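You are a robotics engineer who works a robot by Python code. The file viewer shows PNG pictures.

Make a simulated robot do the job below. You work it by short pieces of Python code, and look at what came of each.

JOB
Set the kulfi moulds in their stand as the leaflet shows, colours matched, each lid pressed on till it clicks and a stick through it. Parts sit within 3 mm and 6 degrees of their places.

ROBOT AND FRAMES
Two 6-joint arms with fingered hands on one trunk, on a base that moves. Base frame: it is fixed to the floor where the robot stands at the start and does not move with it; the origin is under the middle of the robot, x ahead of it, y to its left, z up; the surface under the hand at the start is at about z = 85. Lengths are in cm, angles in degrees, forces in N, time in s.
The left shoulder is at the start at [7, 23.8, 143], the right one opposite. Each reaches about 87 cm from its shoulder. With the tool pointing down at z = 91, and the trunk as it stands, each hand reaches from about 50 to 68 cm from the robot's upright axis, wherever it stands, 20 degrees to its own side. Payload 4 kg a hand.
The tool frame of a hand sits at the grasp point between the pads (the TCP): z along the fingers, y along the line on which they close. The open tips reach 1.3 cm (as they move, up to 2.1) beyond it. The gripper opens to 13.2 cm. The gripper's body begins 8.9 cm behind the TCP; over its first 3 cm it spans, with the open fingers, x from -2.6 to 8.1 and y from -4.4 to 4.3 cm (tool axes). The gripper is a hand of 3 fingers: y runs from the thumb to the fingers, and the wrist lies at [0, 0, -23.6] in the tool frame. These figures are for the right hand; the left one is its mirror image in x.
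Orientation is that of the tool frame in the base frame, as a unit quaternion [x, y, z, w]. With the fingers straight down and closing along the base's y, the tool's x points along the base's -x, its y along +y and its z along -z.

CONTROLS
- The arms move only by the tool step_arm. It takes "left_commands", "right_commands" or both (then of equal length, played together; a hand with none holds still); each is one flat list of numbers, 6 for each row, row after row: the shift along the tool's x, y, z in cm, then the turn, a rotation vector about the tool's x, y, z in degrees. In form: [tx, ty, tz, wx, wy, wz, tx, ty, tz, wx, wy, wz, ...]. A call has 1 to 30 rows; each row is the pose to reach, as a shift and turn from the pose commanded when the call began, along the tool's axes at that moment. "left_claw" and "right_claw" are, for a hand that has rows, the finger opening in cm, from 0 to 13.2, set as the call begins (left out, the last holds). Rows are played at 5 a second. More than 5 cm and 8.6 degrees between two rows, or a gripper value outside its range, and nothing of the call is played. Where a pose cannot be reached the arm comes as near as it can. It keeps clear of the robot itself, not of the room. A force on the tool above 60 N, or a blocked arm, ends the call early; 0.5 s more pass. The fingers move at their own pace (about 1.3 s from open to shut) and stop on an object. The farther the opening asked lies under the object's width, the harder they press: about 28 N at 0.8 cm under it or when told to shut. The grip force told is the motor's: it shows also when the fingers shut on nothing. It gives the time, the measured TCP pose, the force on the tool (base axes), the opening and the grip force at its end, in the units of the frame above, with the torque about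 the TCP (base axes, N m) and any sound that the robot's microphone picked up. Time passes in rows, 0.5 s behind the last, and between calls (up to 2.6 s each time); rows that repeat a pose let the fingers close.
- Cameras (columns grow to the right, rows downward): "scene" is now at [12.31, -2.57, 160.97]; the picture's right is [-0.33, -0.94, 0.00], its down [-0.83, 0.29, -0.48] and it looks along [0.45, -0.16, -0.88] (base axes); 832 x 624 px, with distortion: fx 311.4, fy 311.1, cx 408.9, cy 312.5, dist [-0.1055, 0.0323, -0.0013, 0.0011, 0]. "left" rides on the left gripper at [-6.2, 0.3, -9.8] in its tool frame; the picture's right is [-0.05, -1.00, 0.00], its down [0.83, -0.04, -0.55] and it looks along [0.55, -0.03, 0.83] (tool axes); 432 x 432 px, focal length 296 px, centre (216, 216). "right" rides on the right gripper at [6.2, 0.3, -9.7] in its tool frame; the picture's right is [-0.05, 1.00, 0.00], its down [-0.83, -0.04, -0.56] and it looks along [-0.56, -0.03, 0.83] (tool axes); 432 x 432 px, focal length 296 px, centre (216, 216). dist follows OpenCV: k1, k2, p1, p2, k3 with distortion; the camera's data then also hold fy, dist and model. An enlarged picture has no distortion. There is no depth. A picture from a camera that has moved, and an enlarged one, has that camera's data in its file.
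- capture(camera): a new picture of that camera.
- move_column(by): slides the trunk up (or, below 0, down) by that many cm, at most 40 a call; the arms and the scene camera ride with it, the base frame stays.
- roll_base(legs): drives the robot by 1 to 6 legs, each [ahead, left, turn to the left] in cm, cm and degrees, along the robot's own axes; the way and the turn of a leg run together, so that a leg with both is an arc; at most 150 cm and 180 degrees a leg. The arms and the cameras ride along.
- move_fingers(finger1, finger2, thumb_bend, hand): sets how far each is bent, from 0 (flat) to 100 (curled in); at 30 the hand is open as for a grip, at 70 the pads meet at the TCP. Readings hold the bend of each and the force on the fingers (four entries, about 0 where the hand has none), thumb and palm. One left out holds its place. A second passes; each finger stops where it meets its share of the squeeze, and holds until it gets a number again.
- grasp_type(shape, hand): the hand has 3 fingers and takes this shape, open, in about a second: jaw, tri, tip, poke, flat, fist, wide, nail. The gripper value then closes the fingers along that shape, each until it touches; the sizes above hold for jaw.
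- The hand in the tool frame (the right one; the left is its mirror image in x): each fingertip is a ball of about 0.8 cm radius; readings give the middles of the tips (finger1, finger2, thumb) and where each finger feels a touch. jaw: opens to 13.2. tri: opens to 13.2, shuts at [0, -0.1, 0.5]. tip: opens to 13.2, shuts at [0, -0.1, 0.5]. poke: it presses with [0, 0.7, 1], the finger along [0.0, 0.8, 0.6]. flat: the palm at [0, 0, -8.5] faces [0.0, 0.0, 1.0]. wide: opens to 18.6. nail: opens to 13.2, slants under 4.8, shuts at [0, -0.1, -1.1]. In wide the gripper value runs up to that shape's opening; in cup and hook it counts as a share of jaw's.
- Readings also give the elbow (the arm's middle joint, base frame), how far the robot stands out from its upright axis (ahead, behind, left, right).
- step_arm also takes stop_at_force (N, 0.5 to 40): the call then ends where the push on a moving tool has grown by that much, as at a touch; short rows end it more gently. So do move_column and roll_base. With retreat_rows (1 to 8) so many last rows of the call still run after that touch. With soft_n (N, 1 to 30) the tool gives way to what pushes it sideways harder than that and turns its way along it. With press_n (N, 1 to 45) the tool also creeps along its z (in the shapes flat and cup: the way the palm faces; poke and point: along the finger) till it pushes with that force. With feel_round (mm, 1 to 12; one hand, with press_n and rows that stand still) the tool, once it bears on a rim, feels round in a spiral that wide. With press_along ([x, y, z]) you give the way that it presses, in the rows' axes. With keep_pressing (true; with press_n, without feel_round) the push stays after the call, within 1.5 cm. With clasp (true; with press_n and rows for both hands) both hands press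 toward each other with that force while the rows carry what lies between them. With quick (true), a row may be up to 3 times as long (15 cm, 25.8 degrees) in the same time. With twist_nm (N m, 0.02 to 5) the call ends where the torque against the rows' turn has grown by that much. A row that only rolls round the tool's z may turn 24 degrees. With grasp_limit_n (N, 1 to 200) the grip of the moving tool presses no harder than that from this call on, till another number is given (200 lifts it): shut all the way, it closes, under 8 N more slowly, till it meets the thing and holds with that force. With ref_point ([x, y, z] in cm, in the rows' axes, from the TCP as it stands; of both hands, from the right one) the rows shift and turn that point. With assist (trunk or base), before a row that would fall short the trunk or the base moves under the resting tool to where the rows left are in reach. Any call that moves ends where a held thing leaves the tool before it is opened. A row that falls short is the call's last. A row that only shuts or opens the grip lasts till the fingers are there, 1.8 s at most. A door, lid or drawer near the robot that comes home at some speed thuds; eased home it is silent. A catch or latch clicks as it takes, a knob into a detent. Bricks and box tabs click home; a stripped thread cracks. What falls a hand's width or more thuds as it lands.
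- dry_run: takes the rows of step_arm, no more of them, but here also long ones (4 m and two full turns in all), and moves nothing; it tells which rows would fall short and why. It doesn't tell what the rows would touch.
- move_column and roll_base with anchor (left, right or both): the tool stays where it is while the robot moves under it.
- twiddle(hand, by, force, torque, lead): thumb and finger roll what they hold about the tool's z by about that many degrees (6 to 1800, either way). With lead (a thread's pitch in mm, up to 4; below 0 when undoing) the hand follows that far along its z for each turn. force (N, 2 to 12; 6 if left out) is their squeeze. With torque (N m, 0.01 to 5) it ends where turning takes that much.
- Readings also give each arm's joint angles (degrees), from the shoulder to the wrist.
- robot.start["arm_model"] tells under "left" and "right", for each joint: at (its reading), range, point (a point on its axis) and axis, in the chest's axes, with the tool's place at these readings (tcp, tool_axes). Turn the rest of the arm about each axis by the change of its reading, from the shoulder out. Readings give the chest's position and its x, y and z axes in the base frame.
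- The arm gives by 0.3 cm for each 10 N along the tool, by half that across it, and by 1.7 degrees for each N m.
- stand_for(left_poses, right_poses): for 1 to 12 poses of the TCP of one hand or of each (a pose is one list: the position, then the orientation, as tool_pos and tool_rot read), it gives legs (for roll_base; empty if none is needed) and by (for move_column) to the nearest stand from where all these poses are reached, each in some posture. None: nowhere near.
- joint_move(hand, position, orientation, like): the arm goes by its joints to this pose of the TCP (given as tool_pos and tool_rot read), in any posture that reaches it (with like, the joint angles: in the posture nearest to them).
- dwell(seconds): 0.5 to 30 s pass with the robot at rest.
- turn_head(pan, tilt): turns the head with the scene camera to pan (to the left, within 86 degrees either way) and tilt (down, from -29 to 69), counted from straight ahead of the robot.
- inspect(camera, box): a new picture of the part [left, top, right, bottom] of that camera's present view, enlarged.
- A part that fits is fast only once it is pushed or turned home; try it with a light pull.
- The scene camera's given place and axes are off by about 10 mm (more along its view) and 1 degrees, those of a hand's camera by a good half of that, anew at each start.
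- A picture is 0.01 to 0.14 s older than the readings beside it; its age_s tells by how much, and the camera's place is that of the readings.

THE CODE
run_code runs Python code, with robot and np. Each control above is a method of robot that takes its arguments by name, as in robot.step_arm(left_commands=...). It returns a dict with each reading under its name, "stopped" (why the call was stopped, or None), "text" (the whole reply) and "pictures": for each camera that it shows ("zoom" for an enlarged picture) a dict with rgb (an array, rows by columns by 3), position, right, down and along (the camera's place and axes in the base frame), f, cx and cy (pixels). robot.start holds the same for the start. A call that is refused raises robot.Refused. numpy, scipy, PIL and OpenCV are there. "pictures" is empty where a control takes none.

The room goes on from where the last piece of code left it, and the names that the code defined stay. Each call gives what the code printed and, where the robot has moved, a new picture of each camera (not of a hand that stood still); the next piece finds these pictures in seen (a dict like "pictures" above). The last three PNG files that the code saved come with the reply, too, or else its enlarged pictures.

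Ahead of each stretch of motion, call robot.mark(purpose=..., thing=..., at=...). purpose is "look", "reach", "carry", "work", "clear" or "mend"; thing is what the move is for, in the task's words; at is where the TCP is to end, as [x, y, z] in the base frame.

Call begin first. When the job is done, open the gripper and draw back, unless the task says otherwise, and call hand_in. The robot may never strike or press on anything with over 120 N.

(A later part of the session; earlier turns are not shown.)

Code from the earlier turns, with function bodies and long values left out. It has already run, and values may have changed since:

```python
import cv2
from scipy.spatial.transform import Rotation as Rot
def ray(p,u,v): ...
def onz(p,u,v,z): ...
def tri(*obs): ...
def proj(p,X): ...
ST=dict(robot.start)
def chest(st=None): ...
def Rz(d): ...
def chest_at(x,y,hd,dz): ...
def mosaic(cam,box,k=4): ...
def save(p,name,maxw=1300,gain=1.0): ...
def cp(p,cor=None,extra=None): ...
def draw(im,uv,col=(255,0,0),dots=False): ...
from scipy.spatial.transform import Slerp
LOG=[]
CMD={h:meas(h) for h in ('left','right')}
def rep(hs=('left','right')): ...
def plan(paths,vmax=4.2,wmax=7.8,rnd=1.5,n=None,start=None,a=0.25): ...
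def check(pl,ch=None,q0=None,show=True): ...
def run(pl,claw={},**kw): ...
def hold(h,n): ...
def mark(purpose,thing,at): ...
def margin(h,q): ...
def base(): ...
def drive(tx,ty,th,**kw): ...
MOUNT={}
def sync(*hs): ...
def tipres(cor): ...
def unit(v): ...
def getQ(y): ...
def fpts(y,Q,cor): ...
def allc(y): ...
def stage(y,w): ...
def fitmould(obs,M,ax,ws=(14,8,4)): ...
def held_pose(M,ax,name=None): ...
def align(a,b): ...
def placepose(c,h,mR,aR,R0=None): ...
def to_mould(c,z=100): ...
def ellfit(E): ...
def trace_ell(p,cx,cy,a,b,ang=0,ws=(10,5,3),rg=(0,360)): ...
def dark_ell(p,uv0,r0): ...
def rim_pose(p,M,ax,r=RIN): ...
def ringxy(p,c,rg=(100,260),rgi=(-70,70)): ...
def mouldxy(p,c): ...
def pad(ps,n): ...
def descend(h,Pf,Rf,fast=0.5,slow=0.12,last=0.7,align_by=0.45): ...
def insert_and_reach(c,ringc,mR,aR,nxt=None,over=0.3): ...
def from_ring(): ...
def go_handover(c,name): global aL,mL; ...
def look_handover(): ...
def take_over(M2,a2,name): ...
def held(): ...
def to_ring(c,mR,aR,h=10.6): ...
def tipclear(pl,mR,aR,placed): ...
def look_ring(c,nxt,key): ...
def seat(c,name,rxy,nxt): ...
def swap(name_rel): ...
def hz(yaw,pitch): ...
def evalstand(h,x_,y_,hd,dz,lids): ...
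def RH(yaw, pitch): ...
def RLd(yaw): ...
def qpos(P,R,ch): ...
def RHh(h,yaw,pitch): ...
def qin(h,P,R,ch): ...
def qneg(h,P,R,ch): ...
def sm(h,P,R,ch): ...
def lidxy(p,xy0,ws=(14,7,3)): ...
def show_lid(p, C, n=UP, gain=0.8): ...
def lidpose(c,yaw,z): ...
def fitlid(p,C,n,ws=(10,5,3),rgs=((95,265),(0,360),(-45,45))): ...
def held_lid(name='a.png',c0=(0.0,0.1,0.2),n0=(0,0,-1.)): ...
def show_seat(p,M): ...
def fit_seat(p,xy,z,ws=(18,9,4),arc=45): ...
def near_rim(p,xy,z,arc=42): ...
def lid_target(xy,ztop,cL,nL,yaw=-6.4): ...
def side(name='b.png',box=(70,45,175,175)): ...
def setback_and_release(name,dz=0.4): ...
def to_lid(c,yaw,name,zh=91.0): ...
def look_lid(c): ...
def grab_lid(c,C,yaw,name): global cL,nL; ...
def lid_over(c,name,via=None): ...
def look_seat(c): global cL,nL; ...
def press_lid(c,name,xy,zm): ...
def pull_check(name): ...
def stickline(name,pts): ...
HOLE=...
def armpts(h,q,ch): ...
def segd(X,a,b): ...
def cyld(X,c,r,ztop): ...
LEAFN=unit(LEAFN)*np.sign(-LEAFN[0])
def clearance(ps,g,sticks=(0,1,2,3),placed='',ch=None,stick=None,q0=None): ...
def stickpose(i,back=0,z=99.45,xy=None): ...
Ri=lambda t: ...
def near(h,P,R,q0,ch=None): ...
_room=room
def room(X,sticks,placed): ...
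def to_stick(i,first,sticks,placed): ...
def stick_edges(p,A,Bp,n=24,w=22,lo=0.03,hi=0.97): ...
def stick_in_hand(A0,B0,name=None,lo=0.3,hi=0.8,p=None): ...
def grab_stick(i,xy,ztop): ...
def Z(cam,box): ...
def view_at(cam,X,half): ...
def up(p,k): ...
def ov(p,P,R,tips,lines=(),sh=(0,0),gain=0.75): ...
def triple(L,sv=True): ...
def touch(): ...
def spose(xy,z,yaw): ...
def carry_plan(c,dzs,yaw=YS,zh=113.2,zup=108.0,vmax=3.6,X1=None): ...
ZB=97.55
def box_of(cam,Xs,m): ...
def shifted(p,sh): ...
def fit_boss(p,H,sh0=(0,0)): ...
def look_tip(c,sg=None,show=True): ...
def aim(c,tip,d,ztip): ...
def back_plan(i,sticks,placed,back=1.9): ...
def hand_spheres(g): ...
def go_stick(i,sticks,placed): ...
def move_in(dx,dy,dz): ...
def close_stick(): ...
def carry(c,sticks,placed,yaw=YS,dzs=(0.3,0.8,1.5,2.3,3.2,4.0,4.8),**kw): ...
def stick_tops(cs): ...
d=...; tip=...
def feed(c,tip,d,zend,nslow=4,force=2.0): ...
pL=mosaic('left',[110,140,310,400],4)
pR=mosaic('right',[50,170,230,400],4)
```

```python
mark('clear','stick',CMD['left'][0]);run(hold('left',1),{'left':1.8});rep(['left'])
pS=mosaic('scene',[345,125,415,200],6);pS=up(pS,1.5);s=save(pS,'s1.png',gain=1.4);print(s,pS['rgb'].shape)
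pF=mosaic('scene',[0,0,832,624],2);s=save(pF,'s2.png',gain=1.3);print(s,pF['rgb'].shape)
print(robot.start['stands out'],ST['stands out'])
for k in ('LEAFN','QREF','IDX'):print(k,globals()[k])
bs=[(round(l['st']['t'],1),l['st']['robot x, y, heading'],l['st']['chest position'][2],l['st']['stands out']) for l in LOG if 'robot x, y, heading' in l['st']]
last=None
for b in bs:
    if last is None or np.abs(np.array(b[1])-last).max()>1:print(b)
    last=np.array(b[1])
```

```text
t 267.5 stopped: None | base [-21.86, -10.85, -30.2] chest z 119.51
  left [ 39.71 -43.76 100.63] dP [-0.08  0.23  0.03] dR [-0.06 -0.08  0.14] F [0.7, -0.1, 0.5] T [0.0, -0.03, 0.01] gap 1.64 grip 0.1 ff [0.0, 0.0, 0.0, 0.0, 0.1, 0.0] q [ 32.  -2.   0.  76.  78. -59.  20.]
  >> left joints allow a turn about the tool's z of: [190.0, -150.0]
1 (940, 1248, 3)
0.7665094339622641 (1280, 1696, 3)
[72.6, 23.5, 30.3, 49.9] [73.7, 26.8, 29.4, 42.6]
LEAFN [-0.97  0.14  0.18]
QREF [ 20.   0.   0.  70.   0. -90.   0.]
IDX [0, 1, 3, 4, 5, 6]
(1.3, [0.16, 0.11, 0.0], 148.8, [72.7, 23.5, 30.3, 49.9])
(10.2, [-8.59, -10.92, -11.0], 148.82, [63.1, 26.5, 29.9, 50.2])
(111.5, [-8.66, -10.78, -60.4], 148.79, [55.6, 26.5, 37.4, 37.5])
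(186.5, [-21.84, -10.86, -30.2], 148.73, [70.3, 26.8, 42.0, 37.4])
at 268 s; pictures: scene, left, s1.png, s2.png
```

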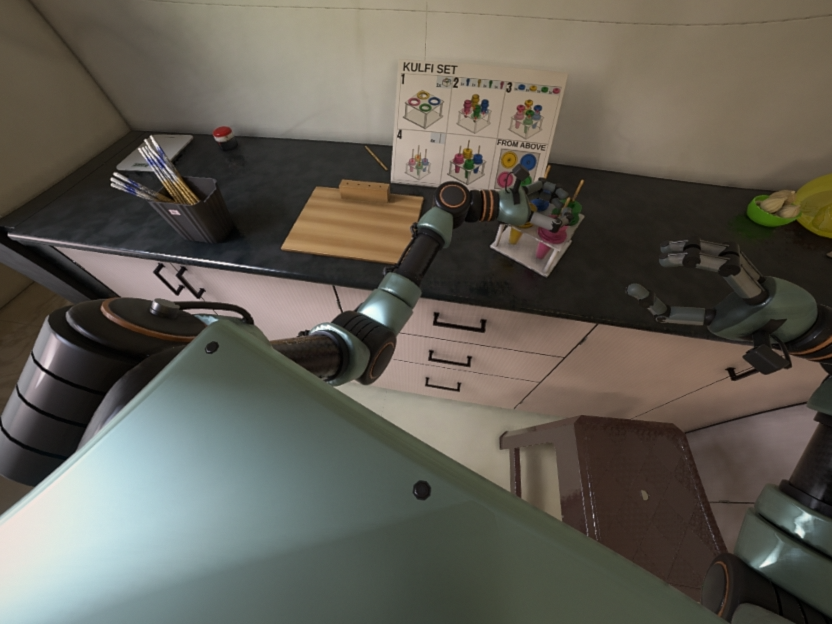

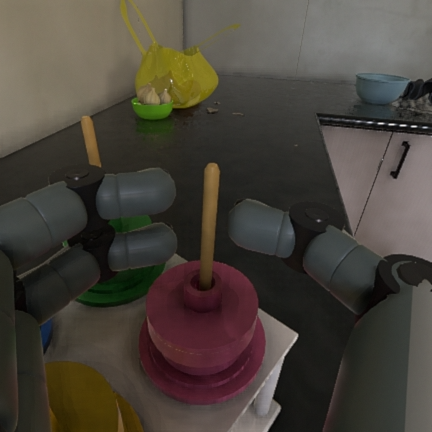

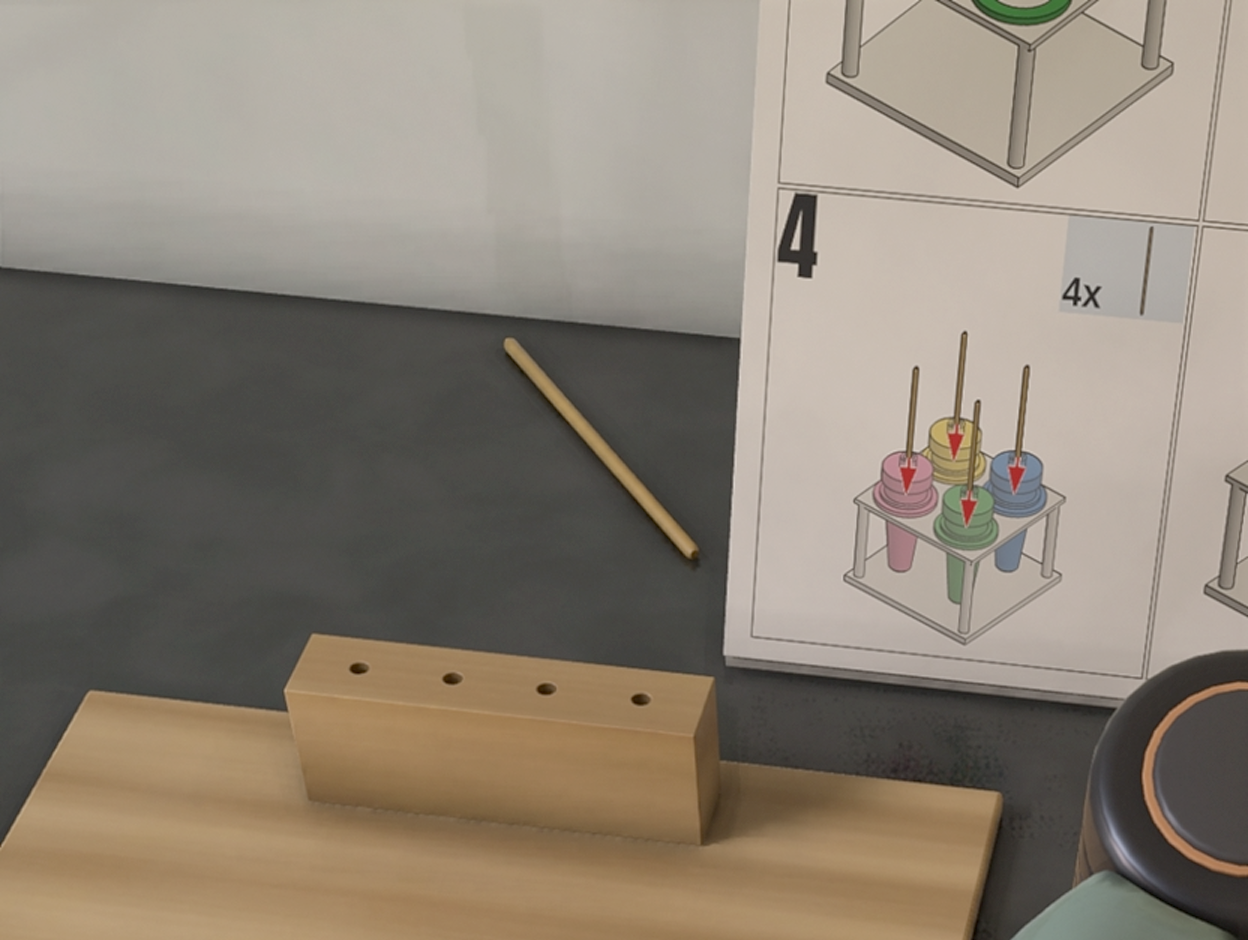

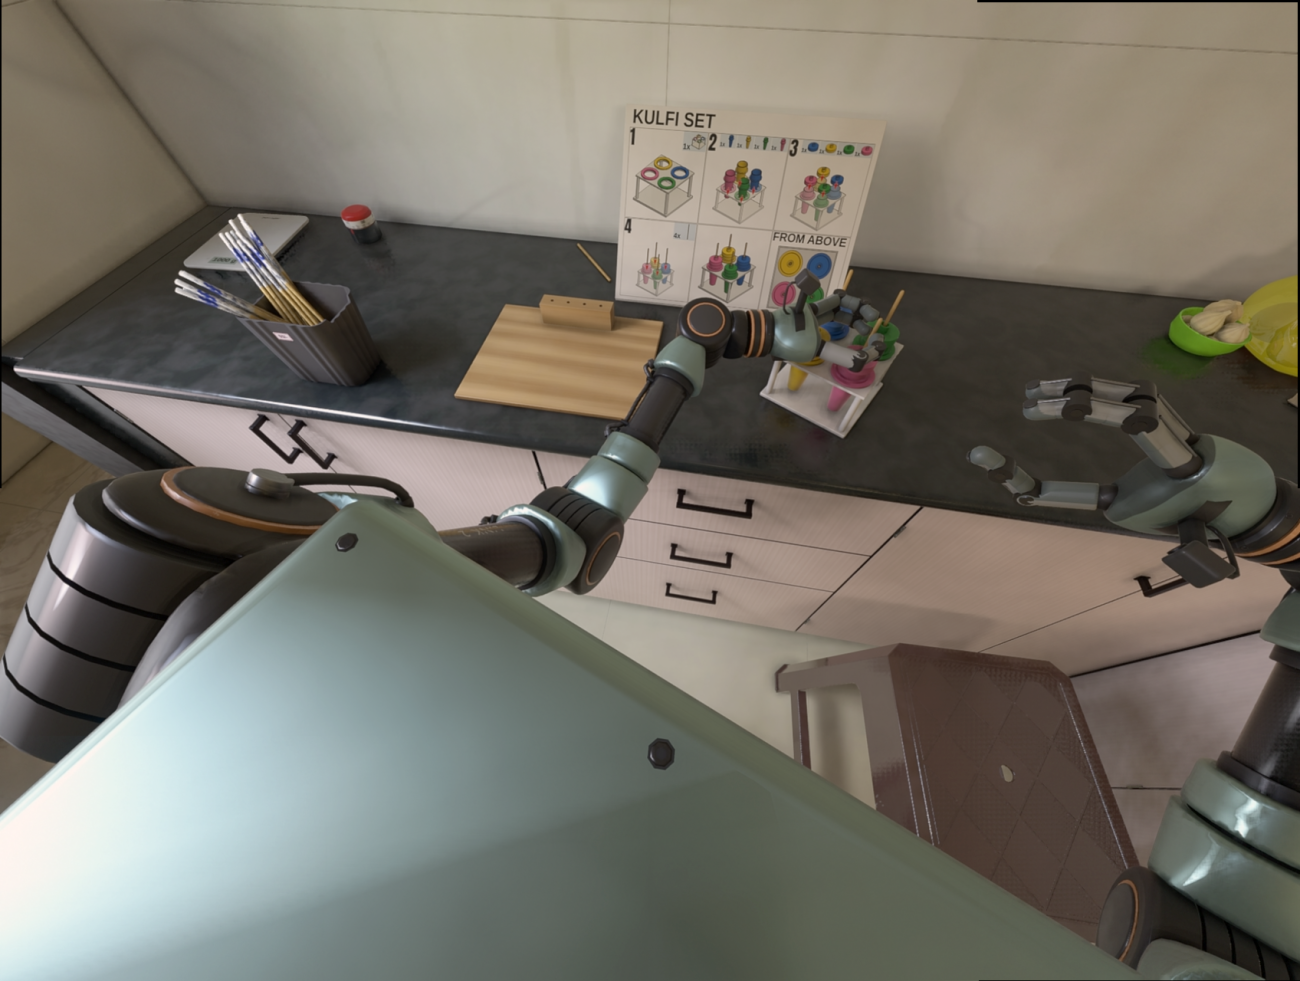

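```python
q=cp(pS);A_=onz(q,694,554,85.25);B_=onz(q,509,343,85.25);print('near',A_,'far',B_,'len',np.linalg.norm(A_-B_),'dir',np.degrees(np.arctan2(*(B_-A_)[[1,0]])))
print('wall',onz(q,0,267,85),onz(q,738,337,85),'leaf corner',onz(q,726,665,85))
print('holes',[np.round(onz(q,u,v,89.86),2).tolist() for u,v in ((359,668),(452,678),(546,689),(640,700))])
for l in LOG:
    if 'left' in l['cams'] and 197<l['st']['t']<198.5:
        c=dict(l['cams']['left']);c['cam']='left';qq=cp(c)
        print(l['st']['t'],[np.round(onz(qq,u/2,v/2,z),1).tolist() for u,v,z in ((196,303,85.4),(297,258,85.4),(395,441,85),(330,293,85.4),(300,262,85.4))])
qf=cp(pF);k=1/0.7665
print('counter edge',[np.round(onz(qf,u*k,v*k,85),1).tolist() for u,v in ((20,365),(300,405),(540,443),(920,492))])
print('stool',[np.round(onz(qf,u*k,v*k,z),1).tolist() for u,v,z in ((778,680,0),(897,645,53),(1055,662,53),(935,850,53))])
print('holder',[np.round(onz(qf,u*k,v*k,85),1).tolist() for u,v in ((305,380),(365,386),(383,360))])
ims=[cv2.resize(robot.start['pictures'][c]['rgb'],None,fx=s,fy=s) for c,s in (('scene',432/624),('left',1),('right',1))]
save(np.hstack(ims),'start.png',maxw=1500,gain=1.3)
```

```text
near [75.76 -5.65 85.25] far [89.68  2.07 85.25] len 15.918521084017842 dir 29.02442810642144
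wall [95.72 22.86 85.  ] [90.61 -6.68 85.  ] leaf corner [69.63 -7.01 85.  ]
holes [[62.17, 3.87, 89.86], [61.67, 0.93, 89.86], [61.12, -2.02, 89.86], [60.58, -4.95, 89.86]]
counter edge [[50.3, 96.7, 85.0], [40.9, 43.5, 85.0], [33.1, 3.2, 85.0], [24.4, -52.1, 85.0]]
stool [[14.5, -51.9, 0.0], [11.2, -60.0, 53.0], [8.4, -87.9, 53.0], [-18.6, -56.6, 53.0]]
holder [[46.7, 45.1, 85.0], [45.3, 34.3, 85.0], [51.8, 33.4, 85.0]]
at 268 s; pictures: start.png
```

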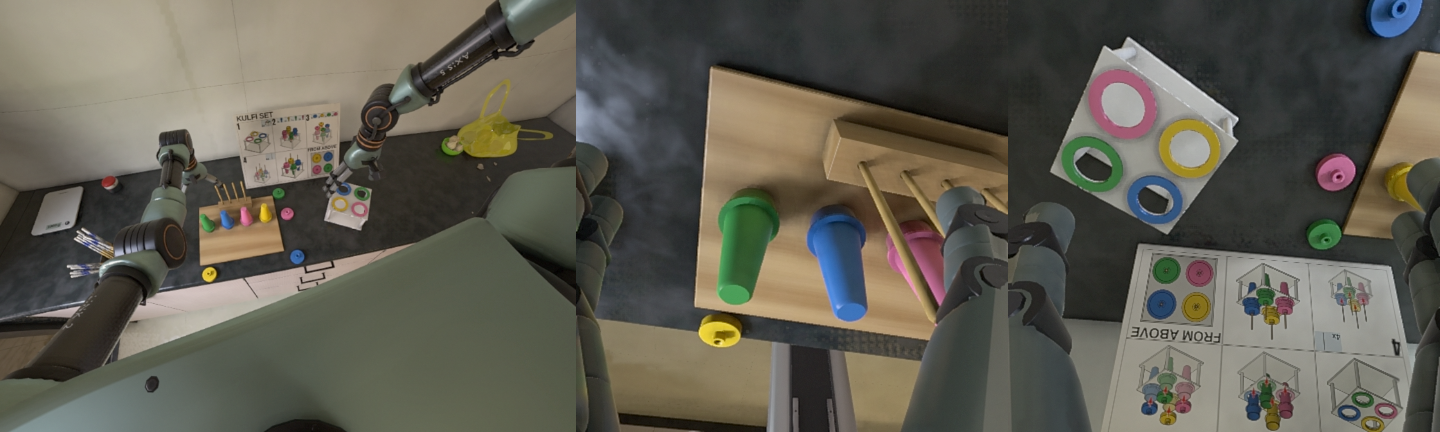

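```python
def camfrom(P,R,h='left'):
    M=R@MOUNT[h][1];return cp(dict(cam=h,position=P+R@MOUNT[h][0],right=M[:,0],down=M[:,1],along=M[:,2],f=296.,cx=216.,cy=216.))
qq=camfrom(np.array([62.12,4.46,99.87]),RH(-59,10))
print('foot',[np.round(onz(qq,u/2,v/2,z),1).tolist() for u,v,z in ((196,303,85.5),(297,258,85.5),(395,441,85),(330,293,85.5),(300,262,85.5),(180,288,85),(0,372,85))])
def onplane(q,u,v,X0,n):
    o,d=ray(q,u,v);return o+d*((X0-o)@n)/(d@n)
k=1/0.7665
TL=onplane(qf,627*k,106*k,np.array([69.45,-6.5,85.5]),LEAFN);TR=onplane(qf,885*k,123*k,np.array([69.45,-6.5,85.5]),LEAFN);print('top corners',TL,TR)
FA,FB=A_.copy(),B_.copy();FD=unit(FB-FA)
def RD(dirx):
    x=unit(np.r_[dirx[:2],0]);z=np.array([0,0,-1.]);return np.c_[x,np.cross(z,x),z]
NC=np.array([0.985,-0.17,0]);TC=np.array([0.17,0.985,0])
def chb(x,y,hd,z=119.5):return chest_at(x,y,hd,z-142.97)
for hd in (-70,-80,-85,-90):
  for dist in (35,38):
    for t in (12,20,28):
        b=NC*(32.06-dist)+TC*t;o=[]
        for zc in (119.5,):
            ch=chb(b[0],b[1],hd,zc)
            for s in (5,):
                for z in (84.9,92):
                    P=np.r_[(FA+FD*s)[:2],z];q_=qneg('left',P,RD(FD),ch);o.append(None if q_ is None else np.round(q_).astype(int).tolist())
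            m=[]
            for yaw in (-60,-75,-90,-105):
                q_=qneg('left',*spose(HOLE['y'],100.5,yaw),ch);m.append(None if q_ is None else round(margin('left',q_)))
        print(hd,dist,np.round(b[:2]),o,m)
```

```text
foot [[88.0, -10.1, 85.5], [86.7, -18.9, 85.5], [69.9, -7.2, 85.0], [81.6, -16.4, 85.5], [86.2, -18.6, 85.5], [91.0, -11.4, 85.0], [92.0, 1.0, 85.0]]
top corners [ 74.18 -10.06 114.01] [ 68.62 -47.04 113.71]
-70 35 [-1. 12.] [[28, 61, 0, 52, 51, -96, -24], [33, 65, 0, 56, 51, -105, -23]] [4, 21, 31, 40]
-70 35 [ 1. 20.] [[45, 49, 0, 43, 33, -98, -25], [49, 51, 0, 48, 32, -107, -24]] [-3, 9, 21, 28]
-70 35 [ 2. 28.] [[67, 38, 0, 16, 14, -88, -28], [66, 40, 0, 30, 15, -101, -26]] [-4, 5, 14, 23]
-70 38 [-4. 13.] [[47, 55, 0, 32, 34, -93, -35], [50, 58, 0, 39, 34, -103, -34]] [11, 27, 35, 45]
-70 38 [-2. 21.] [None, [67, 48, 0, 25, 17, -99, -34]] [3, 15, 25, 31]
-70 38 [-1. 29.] [None, None] [1, 9, 19, 27]
-80 35 [-1. 12.] [None, None] [19, 19, -8, 7]
-80 35 [ 1. 20.] [[15, 70, 0, 52, 65, -90, -17], [16, 77, 0, 56, 70, -96, -14]] [14, 29, 36, 44]
-80 35 [ 2. 28.] [[41, 56, 0, 40, 39, -96, -20], [46, 59, 0, 46, 38, -105, -19]] [8, 19, 29, 36]
-80 38 [-4. 13.] [[11, 75, 0, 40, 72, -86, -29], [-1, 87, 0, 45, 88, -87, -26]] [22, 14, 11, -4]
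-80 38 [-2. 21.] [[38, 63, 0, 32, 44, -92, -30], [41, 67, 0, 39, 45, -101, -27]] [21, 35, 40, 50]
-80 38 [-1. 29.] [None, [71, 54, 0, 16, 15, -94, -32]] [14, 23, 32, 39]
-85 35 [-1. 12.] [None, None] [15, -5, None, None]
-85 35 [ 1. 20.] [None, None] [25, 28, 32, 37]
-85 35 [ 2. 28.] [[26, 66, 0, 44, 55, -93, -17], [30, 70, 0, 49, 56, -101, -15]] [17, 28, 39, 46]
-85 38 [-4. 13.] [None, None] [11, 10, None, None]
-85 38 [-2. 21.] [[19, 72, 0, 36, 64, -88, -27], [17, 80, 0, 42, 71, -94, -23]] [31, 27, 28, 24]
-85 38 [-1. 29.] [None, [55, 63, 0, 28, 31, -99, -29]] [22, 33, 43, 48]
-90 35 [-1. 12.] [None, None] [-1, None, None, None]
-90 35 [ 1. 20.] [None, None] [23, 6, 17, 38]
-90 35 [ 2. 28.] [[1, 78, 0, 47, 81, -83, -14], None] [26, 35, 42, 51]
-90 38 [-4. 13.] [None, None] [-2, None, None, None]
-90 38 [-2. 21.] [[-19, 85, 0, 37, 103, -75, -27], None] [17, -4, 32, 41]
-90 38 [-1. 29.] [[41, 67, 0, 21, 44, -88, -30], [38, 72, 0, 32, 49, -97, -26]] [29, 32, 47, 44]
at 268 s; pictures: none, as the robot has not moved
```

```python
pE=mosaic('scene',[370,45,440,200],5);save(pE,'s1.png',gain=1.2);print(pE['rgb'].shape)
pR=mosaic('right',[70,150,260,400],3);save(np.ascontiguousarray(np.rot90(pR['rgb'])),'r1.png',gain=1.2);print(pR['rgb'].shape)
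```

```text
(785, 851, 3)
(750, 570, 3)
at 268 s; pictures: s1.png, r1.png
```

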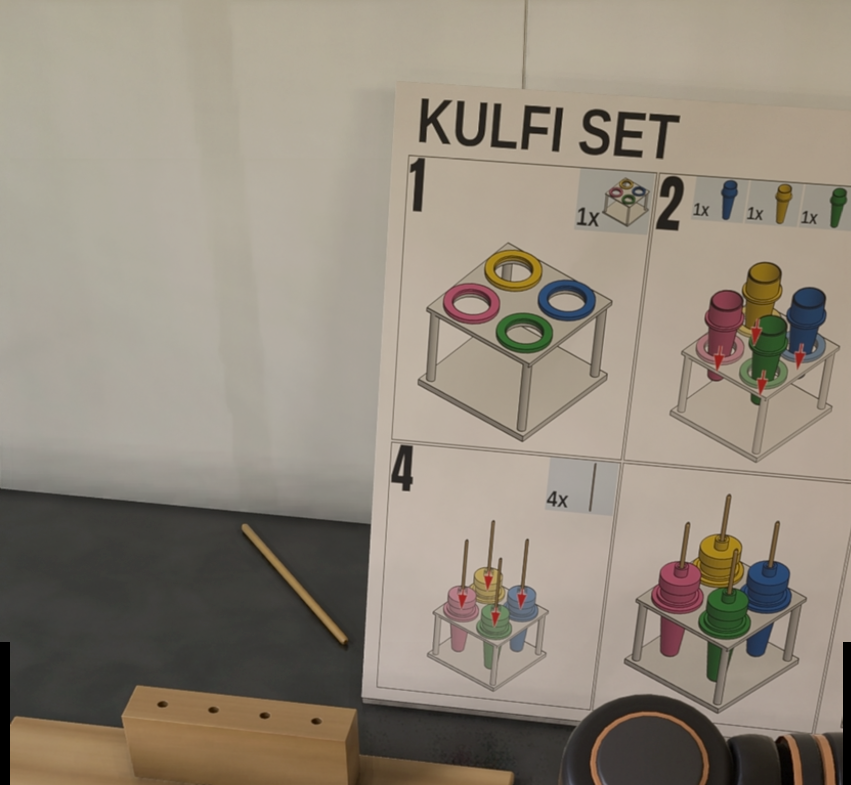

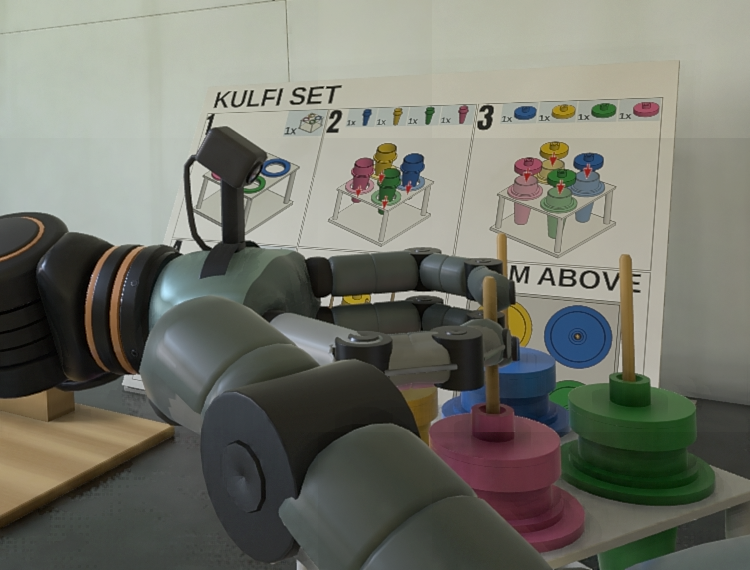

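```python
W_=pR['rgb'].shape[1]
unrot=lambda u,v:(W_-1-v,u)
TL,e=tri((cp(pE),398,81),(cp(pR),*unrot(211,79)));print('TL',TL,e)
BL,e=tri((cp(pE),362,698),(cp(pR),*unrot(123,381)));print('BL',BL,e)
BL=np.array([69.63,-7.0,85.5]);ED=unit(np.array([-0.155,-0.988,0]))
def plate(X,O,U,V,lu,lv):
    Y=X-O;a=np.clip(Y@U,0,lu);b=np.clip(Y@V,0,lv);return np.linalg.norm(Y-a[:,None]*U-b[:,None]*V,axis=1)
def room(X,sticks,placed):
    d=_room(X,(),'')
    for c in placed:d['st'+c]=segd(X,np.r_[HOLE[c],97],np.r_[HOLE[c],103.0])-0.25
    d['holder']=np.minimum(np.linalg.norm(np.maximum(0,np.maximum(np.array([43,33,0])-X,X-[57,60,99])),axis=1),np.linalg.norm(np.maximum(0,np.maximum(np.array([43,38,0])-X,X-[59,60,108])),axis=1))
    V=unit(TL-BL);d['leaf']=plate(X,BL,unit(ED-V*(ED@V)),V,41,np.linalg.norm(TL-BL))-0.4
    d['foot']=plate(X,BL+[0,0,0.1],ED,unit(np.array([0.988,-0.155,0])),41,19)
    d['wall']=90.3-X@NC
    d.pop('counter');d['counter']=np.where(X[:,2]>88,np.hypot(np.maximum(0,32.06-X@NC),X[:,2]-85.9),9)
    return d
_hs1=hand_spheres
def hand_spheres(g):
    return np.vstack([_hs1(g)[np.abs(_hs1(g)[:,0]+6.6)>0.01],[[-6.9,0,-10.8,2.0],[-4.5,0,-11.8,1.3],[-7,0,-13,1.2]]])
b=NC*(32.06-36)+TC*26;ch=chb(b[0],b[1],-80);print(b)
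for sgn in (1,-1):
  for s in (4,5,6,7,8):
    o=[]
    for z in (85.0,88,92):
        P=np.r_[(FA+FD*s)[:2],z];R=RD(sgn*FD);q_=qneg('left',P,R,ch)
        o.append(None if q_ is None else (np.round(q_[[1,3,5,6]]).astype(int).tolist(),[(a,b_[0]) for a,b_ in clearance([(P,R)],1.5,sticks=(),ch=ch,q0=q_).items()][:3]))
    print(sgn,s,o)
```

```text
TL [ 83.66  -9.94 112.02] [0.49, 0.49]
BL [69.23 -7.13 85.9 ] [0.3, 0.3]
[ 0.54 26.28  0.  ]
1 4 [([58, 42, -96, -20], [('leaf', -0.5), ('foot', 0.4), ('counter', 1.6)]), ([59, 44, -99, -19], [('leaf', 0.8), ('counter', 2.3), ('foot', 3.2)]), ([61, 47, -104, -19], [('leaf', 0.6), ('wall', 5.8), ('counter', 6.3)])]
1 5 [([57, 37, -95, -23], [('leaf', -0.7), ('foot', 0.9), ('counter', 1.6)]), ([59, 41, -99, -22], [('leaf', 0.5), ('counter', 2.3), ('foot', 3.4)]), ([60, 43, -104, -22], [('leaf', 1.3), ('wall', 5.0), ('counter', 6.3)])]
1 6 [([57, 33, -93, -26], [('leaf', -0.4), ('foot', 1.4), ('counter', 1.6)]), ([59, 36, -98, -25], [('leaf', 0.3), ('counter', 2.3), ('foot', 3.6)]), ([60, 39, -103, -24], [('leaf', 1.9), ('wall', 4.2), ('counter', 6.3)])]
1 7 [([57, 26, -91, -30], [('leaf', 0.2), ('counter', 1.6), ('foot', 1.9)]), ([58, 31, -96, -28], [('leaf', 0.5), ('counter', 2.3), ('wall', 3.4)]), ([60, 35, -101, -27], [('leaf', 1.7), ('wall', 3.4), ('counter', 6.3)])]
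1 8 [None, ([58, 24, -94, -32], [('leaf', 0.9), ('counter', 2.3), ('wall', 2.7)]), ([59, 29, -99, -31], [('leaf', 1.7), ('wall', 2.7), ('counter', 6.3)])]
-1 4 [([58, 42, -95, 160], [('leaf', 0.2), ('foot', 1.0), ('counter', 1.6)]), ([59, 44, -99, 161], [('leaf', 0.8), ('counter', 2.3), ('foot', 3.4)]), ([61, 47, -104, 161], [('leaf', 0.6), ('wall', 4.2), ('counter', 6.3)])]
-1 5 [([57, 37, -94, 157], [('leaf', 0.5), ('foot', 1.5), ('counter', 1.6)]), ([59, 41, -98, 158], [('leaf', 1.2), ('counter', 2.3), ('wall', 3.4)]), ([60, 43, -103, 158], [('leaf', 1.3), ('wall', 3.4), ('counter', 6.3)])]
-1 6 [([57, 33, -93, 154], [('leaf', 0.9), ('counter', 1.6), ('foot', 2.0)]), ([59, 36, -97, 155], [('leaf', 1.4), ('counter', 2.3), ('wall', 2.7)]), ([60, 39, -102, 156], [('leaf', 2.0), ('wall', 2.7), ('counter', 6.3)])]
-1 7 [([57, 26, -91, 150], [('leaf', 1.4), ('counter', 1.6), ('wall', 1.9)]), ([58, 31, -96, 152], [('leaf', 1.8), ('wall', 1.9), ('counter', 2.3)]), ([60, 35, -101, 153], [('wall', 1.9), ('leaf', 2.7), ('counter', 6.3)])]
-1 8 [None, ([58, 24, -93, 148], [('wall', 1.1), ('leaf', 2.2), ('counter', 2.3)]), ([59, 29, -99, 149], [('wall', 1.1), ('leaf', 3.1), ('counter', 6.3)])]
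at 268 s; pictures: none, as the robot has not moved
```

```python
BT=NC*(32.06-35.5)+TC*22.5;HT=-79.0;print(BT)
def footprint(b,hd,f=27,r=26.8,w=28):
    C=np.array([[f,w],[f,-w],[-r,-w],[-r,w],[f,w]]);Pp=np.vstack([np.linspace(C[i],C[i+1],30) for i in range(4)]);return np.c_[Pp,np.zeros(len(Pp))]@Rz(hd).T+np.r_[b[:2],0]
ims=[]
for p in (dict(robot.start['pictures']['scene'],cam='scene'),dict(robot.capture(camera='scene')['pictures']['scene'],cam='scene')):
    q=cp(p);im=np.ascontiguousarray(np.clip(255*(p['rgb']/255.)**0.6,0,255).astype(np.uint8))
    draw(im,proj(q,footprint(BT,HT)),(255,0,0),dots=True);draw(im,proj(q,footprint([0,0],0)),(0,0,255),dots=True);ims.append(im[200:,:620])
save(np.hstack(ims),'s1.png',maxw=1500)
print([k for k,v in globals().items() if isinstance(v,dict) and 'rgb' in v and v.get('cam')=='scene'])
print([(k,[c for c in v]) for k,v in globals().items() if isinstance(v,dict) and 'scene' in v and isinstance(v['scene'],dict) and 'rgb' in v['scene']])
ch=chb(BT[0],BT[1],HT)
for s in (7,7.5,8):
    o=[]
    for z in (84.8,88,92):
        P=np.r_[(FA+FD*s)[:2],z];R=Rz(-3)@RD(FD);q_=qneg('left',P,R,ch)
        o.append(None if q_ is None else (np.round(q_).astype(int).tolist(),[(a,b_[0]) for a,b_ in clearance([(P,R)],1.5,sticks=(),ch=ch,q0=q_).items()][:2]))
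    print(s,o)
```

```text
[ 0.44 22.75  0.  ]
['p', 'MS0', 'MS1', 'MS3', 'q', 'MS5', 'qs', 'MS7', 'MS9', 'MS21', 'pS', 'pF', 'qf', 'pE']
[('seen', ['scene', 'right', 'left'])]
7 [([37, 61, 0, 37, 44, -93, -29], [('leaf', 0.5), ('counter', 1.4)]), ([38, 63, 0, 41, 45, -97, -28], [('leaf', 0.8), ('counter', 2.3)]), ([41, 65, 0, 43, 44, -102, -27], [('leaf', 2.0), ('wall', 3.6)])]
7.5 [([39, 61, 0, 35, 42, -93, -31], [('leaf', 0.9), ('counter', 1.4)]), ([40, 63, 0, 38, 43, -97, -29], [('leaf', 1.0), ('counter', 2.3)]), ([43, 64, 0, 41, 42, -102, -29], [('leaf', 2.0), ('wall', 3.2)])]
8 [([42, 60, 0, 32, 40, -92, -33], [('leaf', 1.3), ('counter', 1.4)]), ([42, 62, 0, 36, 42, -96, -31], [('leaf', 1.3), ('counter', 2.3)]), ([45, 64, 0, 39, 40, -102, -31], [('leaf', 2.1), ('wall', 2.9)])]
at 268 s; pictures: s1.png
```

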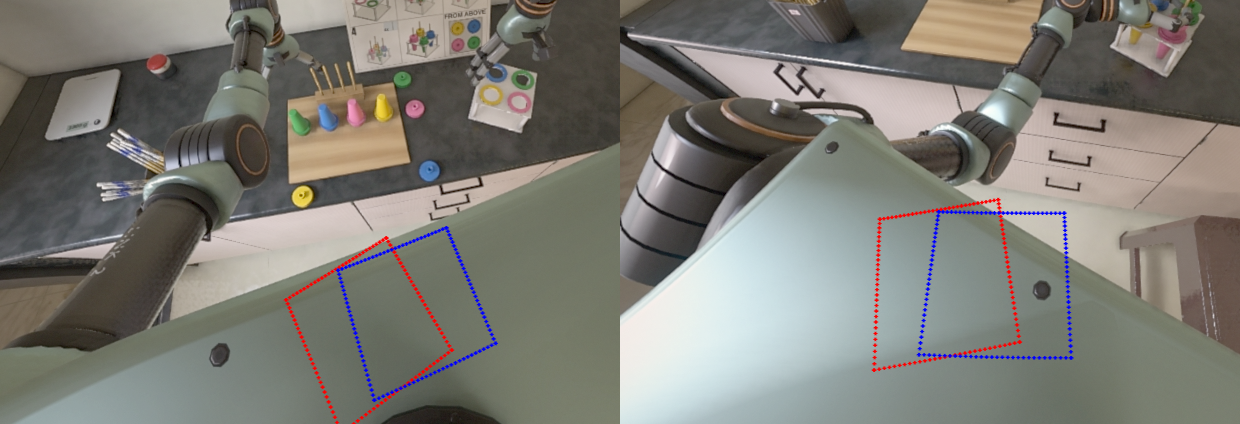

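```python
cands=[]
def walk(k,v,dep=0):
    if isinstance(v,dict):
        if 'rgb' in v and 'position' in v:cands.append((k,v))
        elif dep<3:
            for a,b in v.items():walk(f'{k}.{a}',b,dep+1)
    elif isinstance(v,(list,tuple)) and dep<2 and len(v)<20:
        for i,b in enumerate(v):walk(f'{k}[{i}]',b,dep+1)
for k,v in list(globals().items()):
    if not k.startswith('_'):walk(k,v)
walk('start',robot.start['pictures'])
Xs=np.array([[15,40,0],[-5,42,0],[-20,42,0],[15,40,30],[-5,42,30.]]);seenit=set();good=[]
for k,p in cands:
    if id(p['rgb']) in seenit:continue
    seenit.add(id(p['rgb']));z=(Xs-p['position'])@np.array(p['along']);pp={a:(np.array(b) if a in('position','right','down','along') else b) for a,b in p.items()};uv=proj(pp,Xs);H_,W2=p['rgb'].shape[:2]
    n=((z>0)&(uv[:,0]>0)&(uv[:,0]<W2)&(uv[:,1]>0)&(uv[:,1]<H_)).sum()
    if n:print(k,n,np.round(p['position']),p['rgb'].shape);good.append((k,pp))
```

```text
seen.scene 5 [-10. -13. 138.] (624, 832, 3)
z4 5 [ 70.   9. 108.] (432, 432, 3)
L0 5 [ 70.   9. 108.] (432, 432, 3)
S0 5 [ 12.  -3. 161.] (624, 832, 3)
zb 4 [ 70.   9. 108.] (432, 432, 3)
p 5 [-10. -13. 138.] (624, 832, 3)
ML0 5 [ 70.   9. 108.] (1296, 1296, 3)
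PIC.L1 5 [ 70.   9. 113.] (870, 995, 3)
qn 5 [  3. -15. 167.] (624, 832, 3)
qn2 4 [  1. -19. 167.] (624, 832, 3)
qn3 5 [ -9. -13. 167.] (624, 832, 3)
r2.pictures.scene 5 [-10. -13. 138.] (624, 832, 3)
pF 5 [-10. -13. 138.] (1280, 1696, 3)
at 268 s; pictures: none, as the robot has not moved
```

```python
ims=[]
for k,pp in good:
    if k in ('qn','qn2','qn3','PIC.L1'):
        im=np.ascontiguousarray(np.clip(255*(pp['rgb']/255.)**0.6,0,255).astype(np.uint8));X=footprint(BT,HT);X=X[(X-pp['position'])@pp['along']>5]
        draw(im,proj(pp,X),(255,0,0),dots=True);ims.append(cv2.resize(im,(640,480)))
save(np.vstack([np.hstack(ims[:2]),np.hstack(ims[2:4])]),'s1.png',maxw=1500)
```

```text
at 268 s; pictures: s1.png
```

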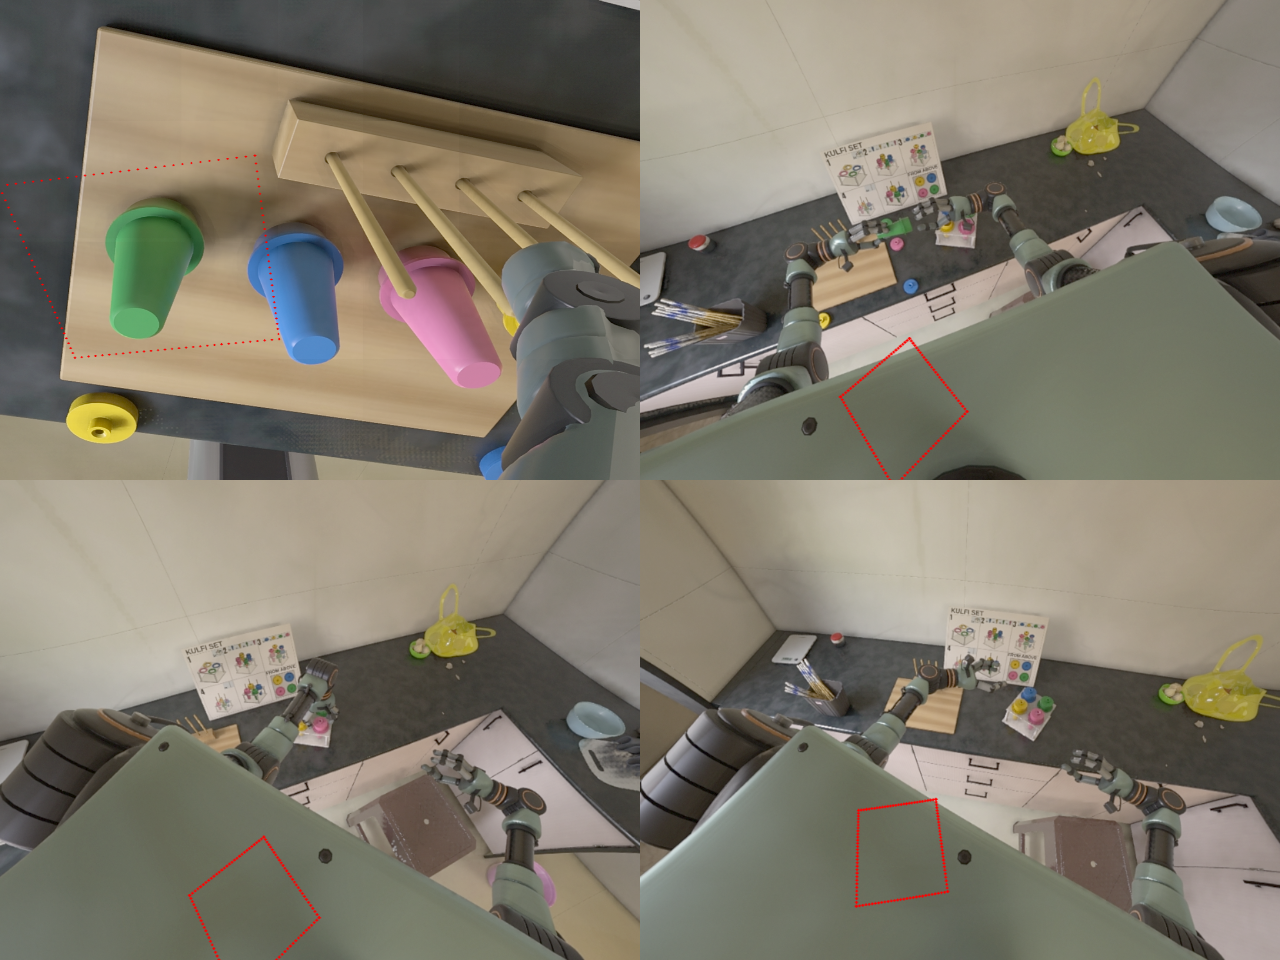

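```python
def clear2(ps,g,ch=None,q0=None,placed='gbp',stick=None,n=5):
    ch=ch or chest();S=hand_spheres(g);best={};q=np.array(ST['left_joint angles']) if q0 is None else q0
    for i,(P,R) in enumerate(ps):
        X=P+S[:,:3]@R.T;r=S[:,3];q=near('left',P,R,q,ch)
        if q is not None:
            a=armpts('left',q,ch);F=[a[2]+(a[4]-a[2])*s for s in np.linspace(0,0.85,6)]+[a[1]+(a[2]-a[1])*s for s in (0.3,0.65)];X=np.vstack([X,F]);r=np.r_[r,[6.5,6,5.5,5,5,5,7,6.5]]
        for nm,v in room(X,(),placed).items():
            m=(v-r).min()
            if m<best.get(nm,(99,0))[0]:best[nm]=(round(float(m),1),i)
        if stick is not None:
            X=P+np.array([stick[0]+(stick[1]-stick[0])*s for s in np.linspace(0,1,16)])@R.T
            for nm,v in room(X,(),placed).items():
                m=v.min()-0.25
                if m<best.get('*'+nm,(99,0))[0]:best['*'+nm]=(round(float(m),1),i)
    return dict(sorted(best.items(),key=lambda a:a[1][0])[:n])
RP=Rz(-2)@RD(FD)
for hd,dist,t in ((-70,35.5,12),(-72,35.5,14),(-74,36,16),(-72,36.5,13),(-76,36,18)):
    b=NC*(32.06-dist)+TC*t;ch=chb(b[0],b[1],hd);o=[]
    for z in (84.8,92):
        P=np.r_[(FA+FD*7.7)[:2],z];q_=qneg('left',P,RP,ch)
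        o.append(None if q_ is None else (np.round(q_).astype(int).tolist(),list(clear2([(P,RP)],1.5,ch=ch,q0=q_).items())[:1]))
    m=[]
    for yaw in (-75,-90,-105):
        for z in (100.3,107):
            q_=qneg('left',*spose(HOLE['y'],z,yaw),ch);m.append(None if q_ is None else round(margin('left',q_)))
    print(hd,dist,np.round(b[:2],1),o,m)
```

```text
-70 35.5 [-1.3 12.4] [([41, 58, 0, 37, 40, -94, -36], [('leaf', (0.9, 0))]), ([45, 61, 0, 43, 40, -103, -34], [('leaf', (1.9, 0))])] [22, 21, 32, 26, 41, 35]
-72 35.5 [-1.  14.4] [([39, 59, 0, 37, 42, -94, -34], [('leaf', (0.9, 0))]), ([43, 63, 0, 43, 42, -103, -33], [('leaf', (1.9, 0))])] [23, 22, 33, 27, 42, 36]
-74 36 [-1.2 16.4] [([42, 59, 0, 33, 40, -93, -35], [('leaf', (0.9, 0))]), ([45, 63, 0, 40, 40, -102, -33], [('leaf', (1.9, 0))])] [24, 25, 35, 29, 44, 39]
-72 36.5 [-2.2 13.6] [([46, 59, 0, 29, 36, -92, -39], [('leaf', (0.9, 0))]), ([49, 62, 0, 37, 37, -102, -37], [('leaf', (1.9, 0))])] [26, 22, 33, 27, 43, 37]
-76 36 [-0.8 18.4] [([41, 60, 0, 33, 41, -92, -34], [('leaf', (0.9, 0))]), ([44, 64, 0, 40, 41, -102, -32], [('leaf', (1.9, 0))])] [25, 27, 37, 31, 45, 40]
at 268 s; pictures: none, as the robot has not moved
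```

```python
BT=np.array([-1.3,12.4]);HT=-70.0
sync('left');P,R=CMD['left']
wp=[(P+[0,0,2.0]-0.6*R[:,2],R),(P+[0.3,0,6.5]-3.5*R[:,2],R),(np.array([49,-24,110.5]),RH(-72,8))]
pl=plan({'left':wp},vmax=3.6,wmax=6,rnd=1.0);print(check(pl),clear2(pl['left'],1.8))
b0=base();ch0=chest();Pe,Re=pl['left'][-1];qe=qneg('left',Pe,Re,ch0)
for s in np.linspace(0,1,6):
    hd=b0[2]+(HT-b0[2])*s;b=b0[:2]+(BT-b0[:2])*s;Q=Rz(hd-b0[2]);Ps=np.r_[b,0]+Q@(Pe-np.r_[b0[:2],0])
    print(np.round(Ps,1),clear2([(Ps,Q@Re)],1.8,ch=chb(b[0],b[1],hd),q0=qe,n=2))
assert check(pl,show=False)
mark('clear','stick',Pe);run(pl);rep(['left'])
stick_tops('gbp')
pR=mosaic('right',[50,250,200,400],5);save(np.ascontiguousarray(np.rot90(pR['rgb'])),'r1.png',gain=1.2)
pS=mosaic('scene',[485,155,605,280],6);save(pS,'s1.png',gain=1.2)
```

```text
left 9 rows; margin 12.2 min [ 31.  -2.   0.  78.  76. -62.  22.] max [ 33.  31.   0.  97.  80. -57.  54.] step 5.7
True {'stp': (0.7, 0), 'lidy': (1.9, 0), 'lidp': (2.4, 0), 'lidb': (4.0, 0), 'stb': (4.1, 0)}
[ 49.  -24.  110.5] {'counter': (12.4, 0), 'lidy': (17.0, 0)}
[ 50.6 -29.  110.5] {'counter': (8.1, 0), 'stb': (14.6, 0)}
[ 50.9 -33.6 110.5] {'counter': (5.3, 0), 'stb': (10.7, 0)}
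[ 49.9 -37.6 110.5] {'counter': (5.0, 0), 'stb': (7.5, 0)}
[ 47.8 -40.8 110.5] {'counter': (5.0, 0), 'stb': (5.6, 0)}
[ 44.7 -43.1 110.5] {'counter': (5.0, 0), 'stb': (5.2, 0)}
t 270.4 stopped: None | base [-21.86, -10.85, -30.2] chest z 119.52
  left [ 49.01 -23.97 110.69] dP [0.01 0.03 0.19] dR [ 0.32  0.19 -0.24] F [0.4, -0.1, 0.3] T [0.04, 0.0, -0.02] gap 1.64 grip 0.1 ff [0.0, 0.0, 0.0, 0.0, 0.1, 0.0] q [ 31.  31.   0.  97.  80. -57.  54.]
  >> left joints allow a turn about the tool's z of: [220.0, -110.0]
g [('right', np.float64(5.33), 'lean', 5.6), ('scene', np.float64(5.35), 'lean', -0.1)]
b [('right', np.float64(5.47), 'lean', -0.2), ('scene', np.float64(5.45), 'lean', 0.1)]
p [('right', np.float64(5.69), 'lean', 0.6), ('scene', np.float64(5.29), 'lean', -1.6)]
at 270 s; pictures: scene, left, r1.png, s1.png
```

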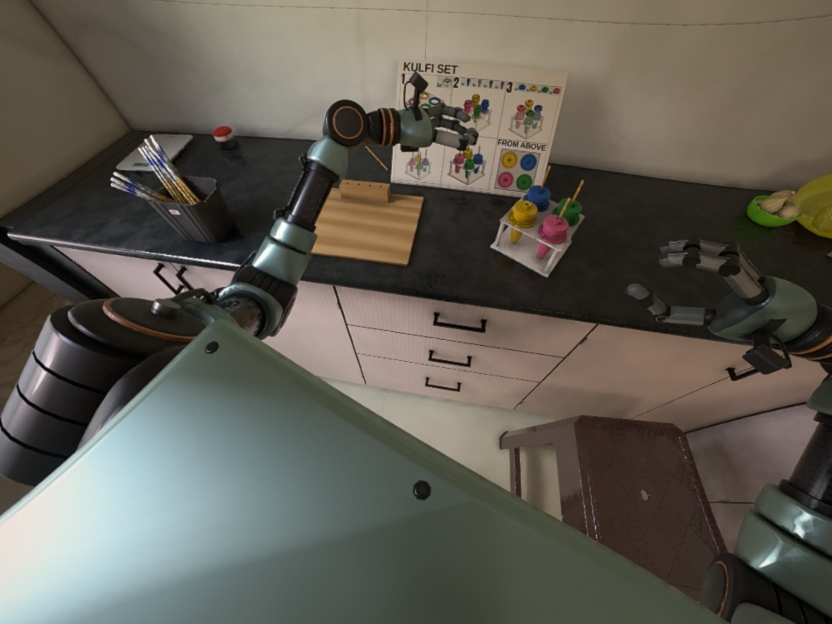

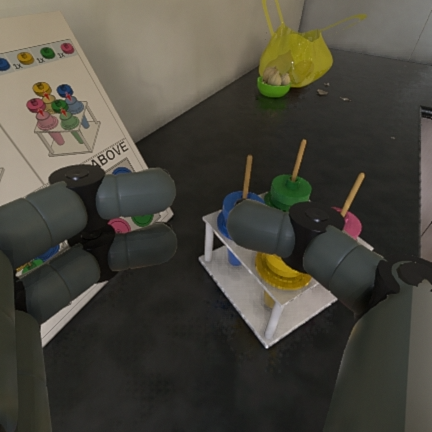

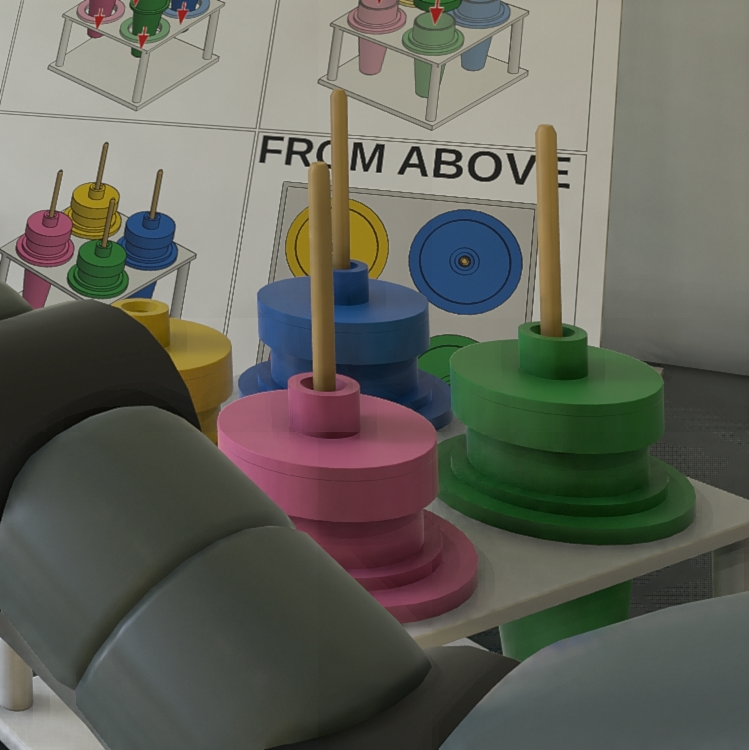

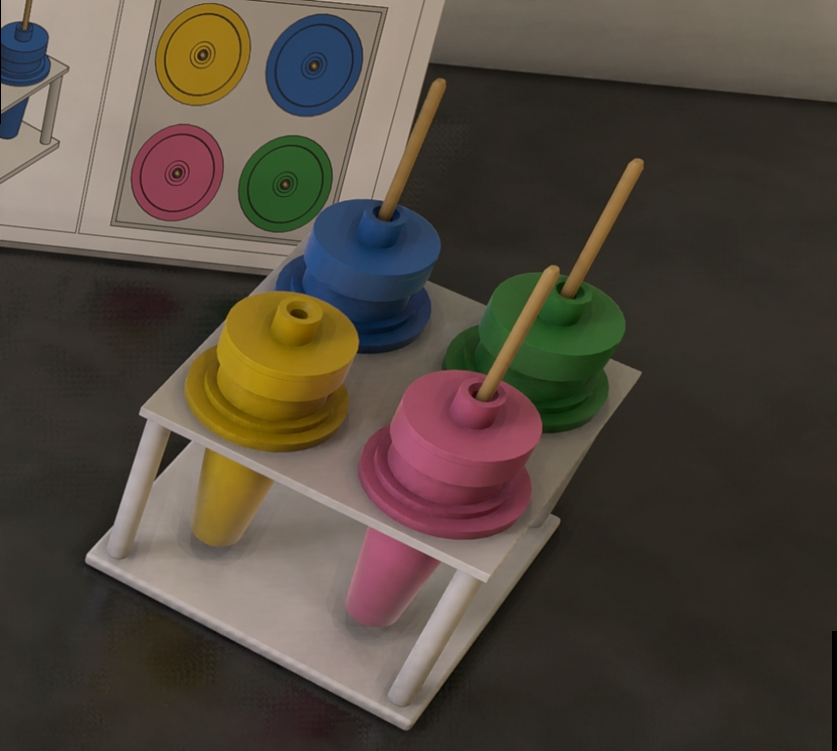

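```python
PG=np.r_[(FA+FD*7.7)[:2],85.0]
mark('mend','fallen stick',PG)
r=drive(BT[0],BT[1],HT);rep();print(r['text'][:200]);print(ST['stands out'],ST['left_elbow'],ST['right_elbow'])
pS=mosaic('scene',box_of('scene',[FA,FB,BL,TL],18),5);save(pS,'s1.png',gain=1.3)
```

```text
t 273.1 stopped: None | base [-1.52, 12.48, -69.6] chest z 119.51
  left [ 44.99 -43.03 110.41] dP [0. 0. 0.] dR [0. 0. 0.] F [-0.2, 0.3, 0.4] T [-0.05, -0.02, 0.02] gap 1.64 grip 0.1 ff [0.0, 0.0, 0.0, 0.0, 0.1, 0.1] q [ 31.  31.   0.  96.  80. -57.  54.]
  right [  5.69 -35.79 110.18] dP [0. 0. 0.] dR [0. 0. 0.] F [-0.1, -0.1, -0.1] T [-0.01, 0.02, -0.01] gap 5.19 grip 0.1 ff [0.0, 0.0, 0.1, 0.0, 0.1, 0.1] q [ 22.  23.   0. 107. 112. -84. -52.]
t: 273.1
left_tool_pos: [44.99, -43.03, 110.41]
left_tool_rot: [0.626, 0.425, -0.542, 0.367]
left_ft_force: [-0.2, 0.3, 0.4]
left_ft_torque: [-0.05, -0.02, 0.02]
left_finger_gap: 1.64
left_grasp_force
[71.0, 26.9, 47.0, 42.4] [44.33, 4.08, 97.09] [-28.25, -19.7, 93.26]
at 273 s; pictures: scene, right, left, s1.png
```

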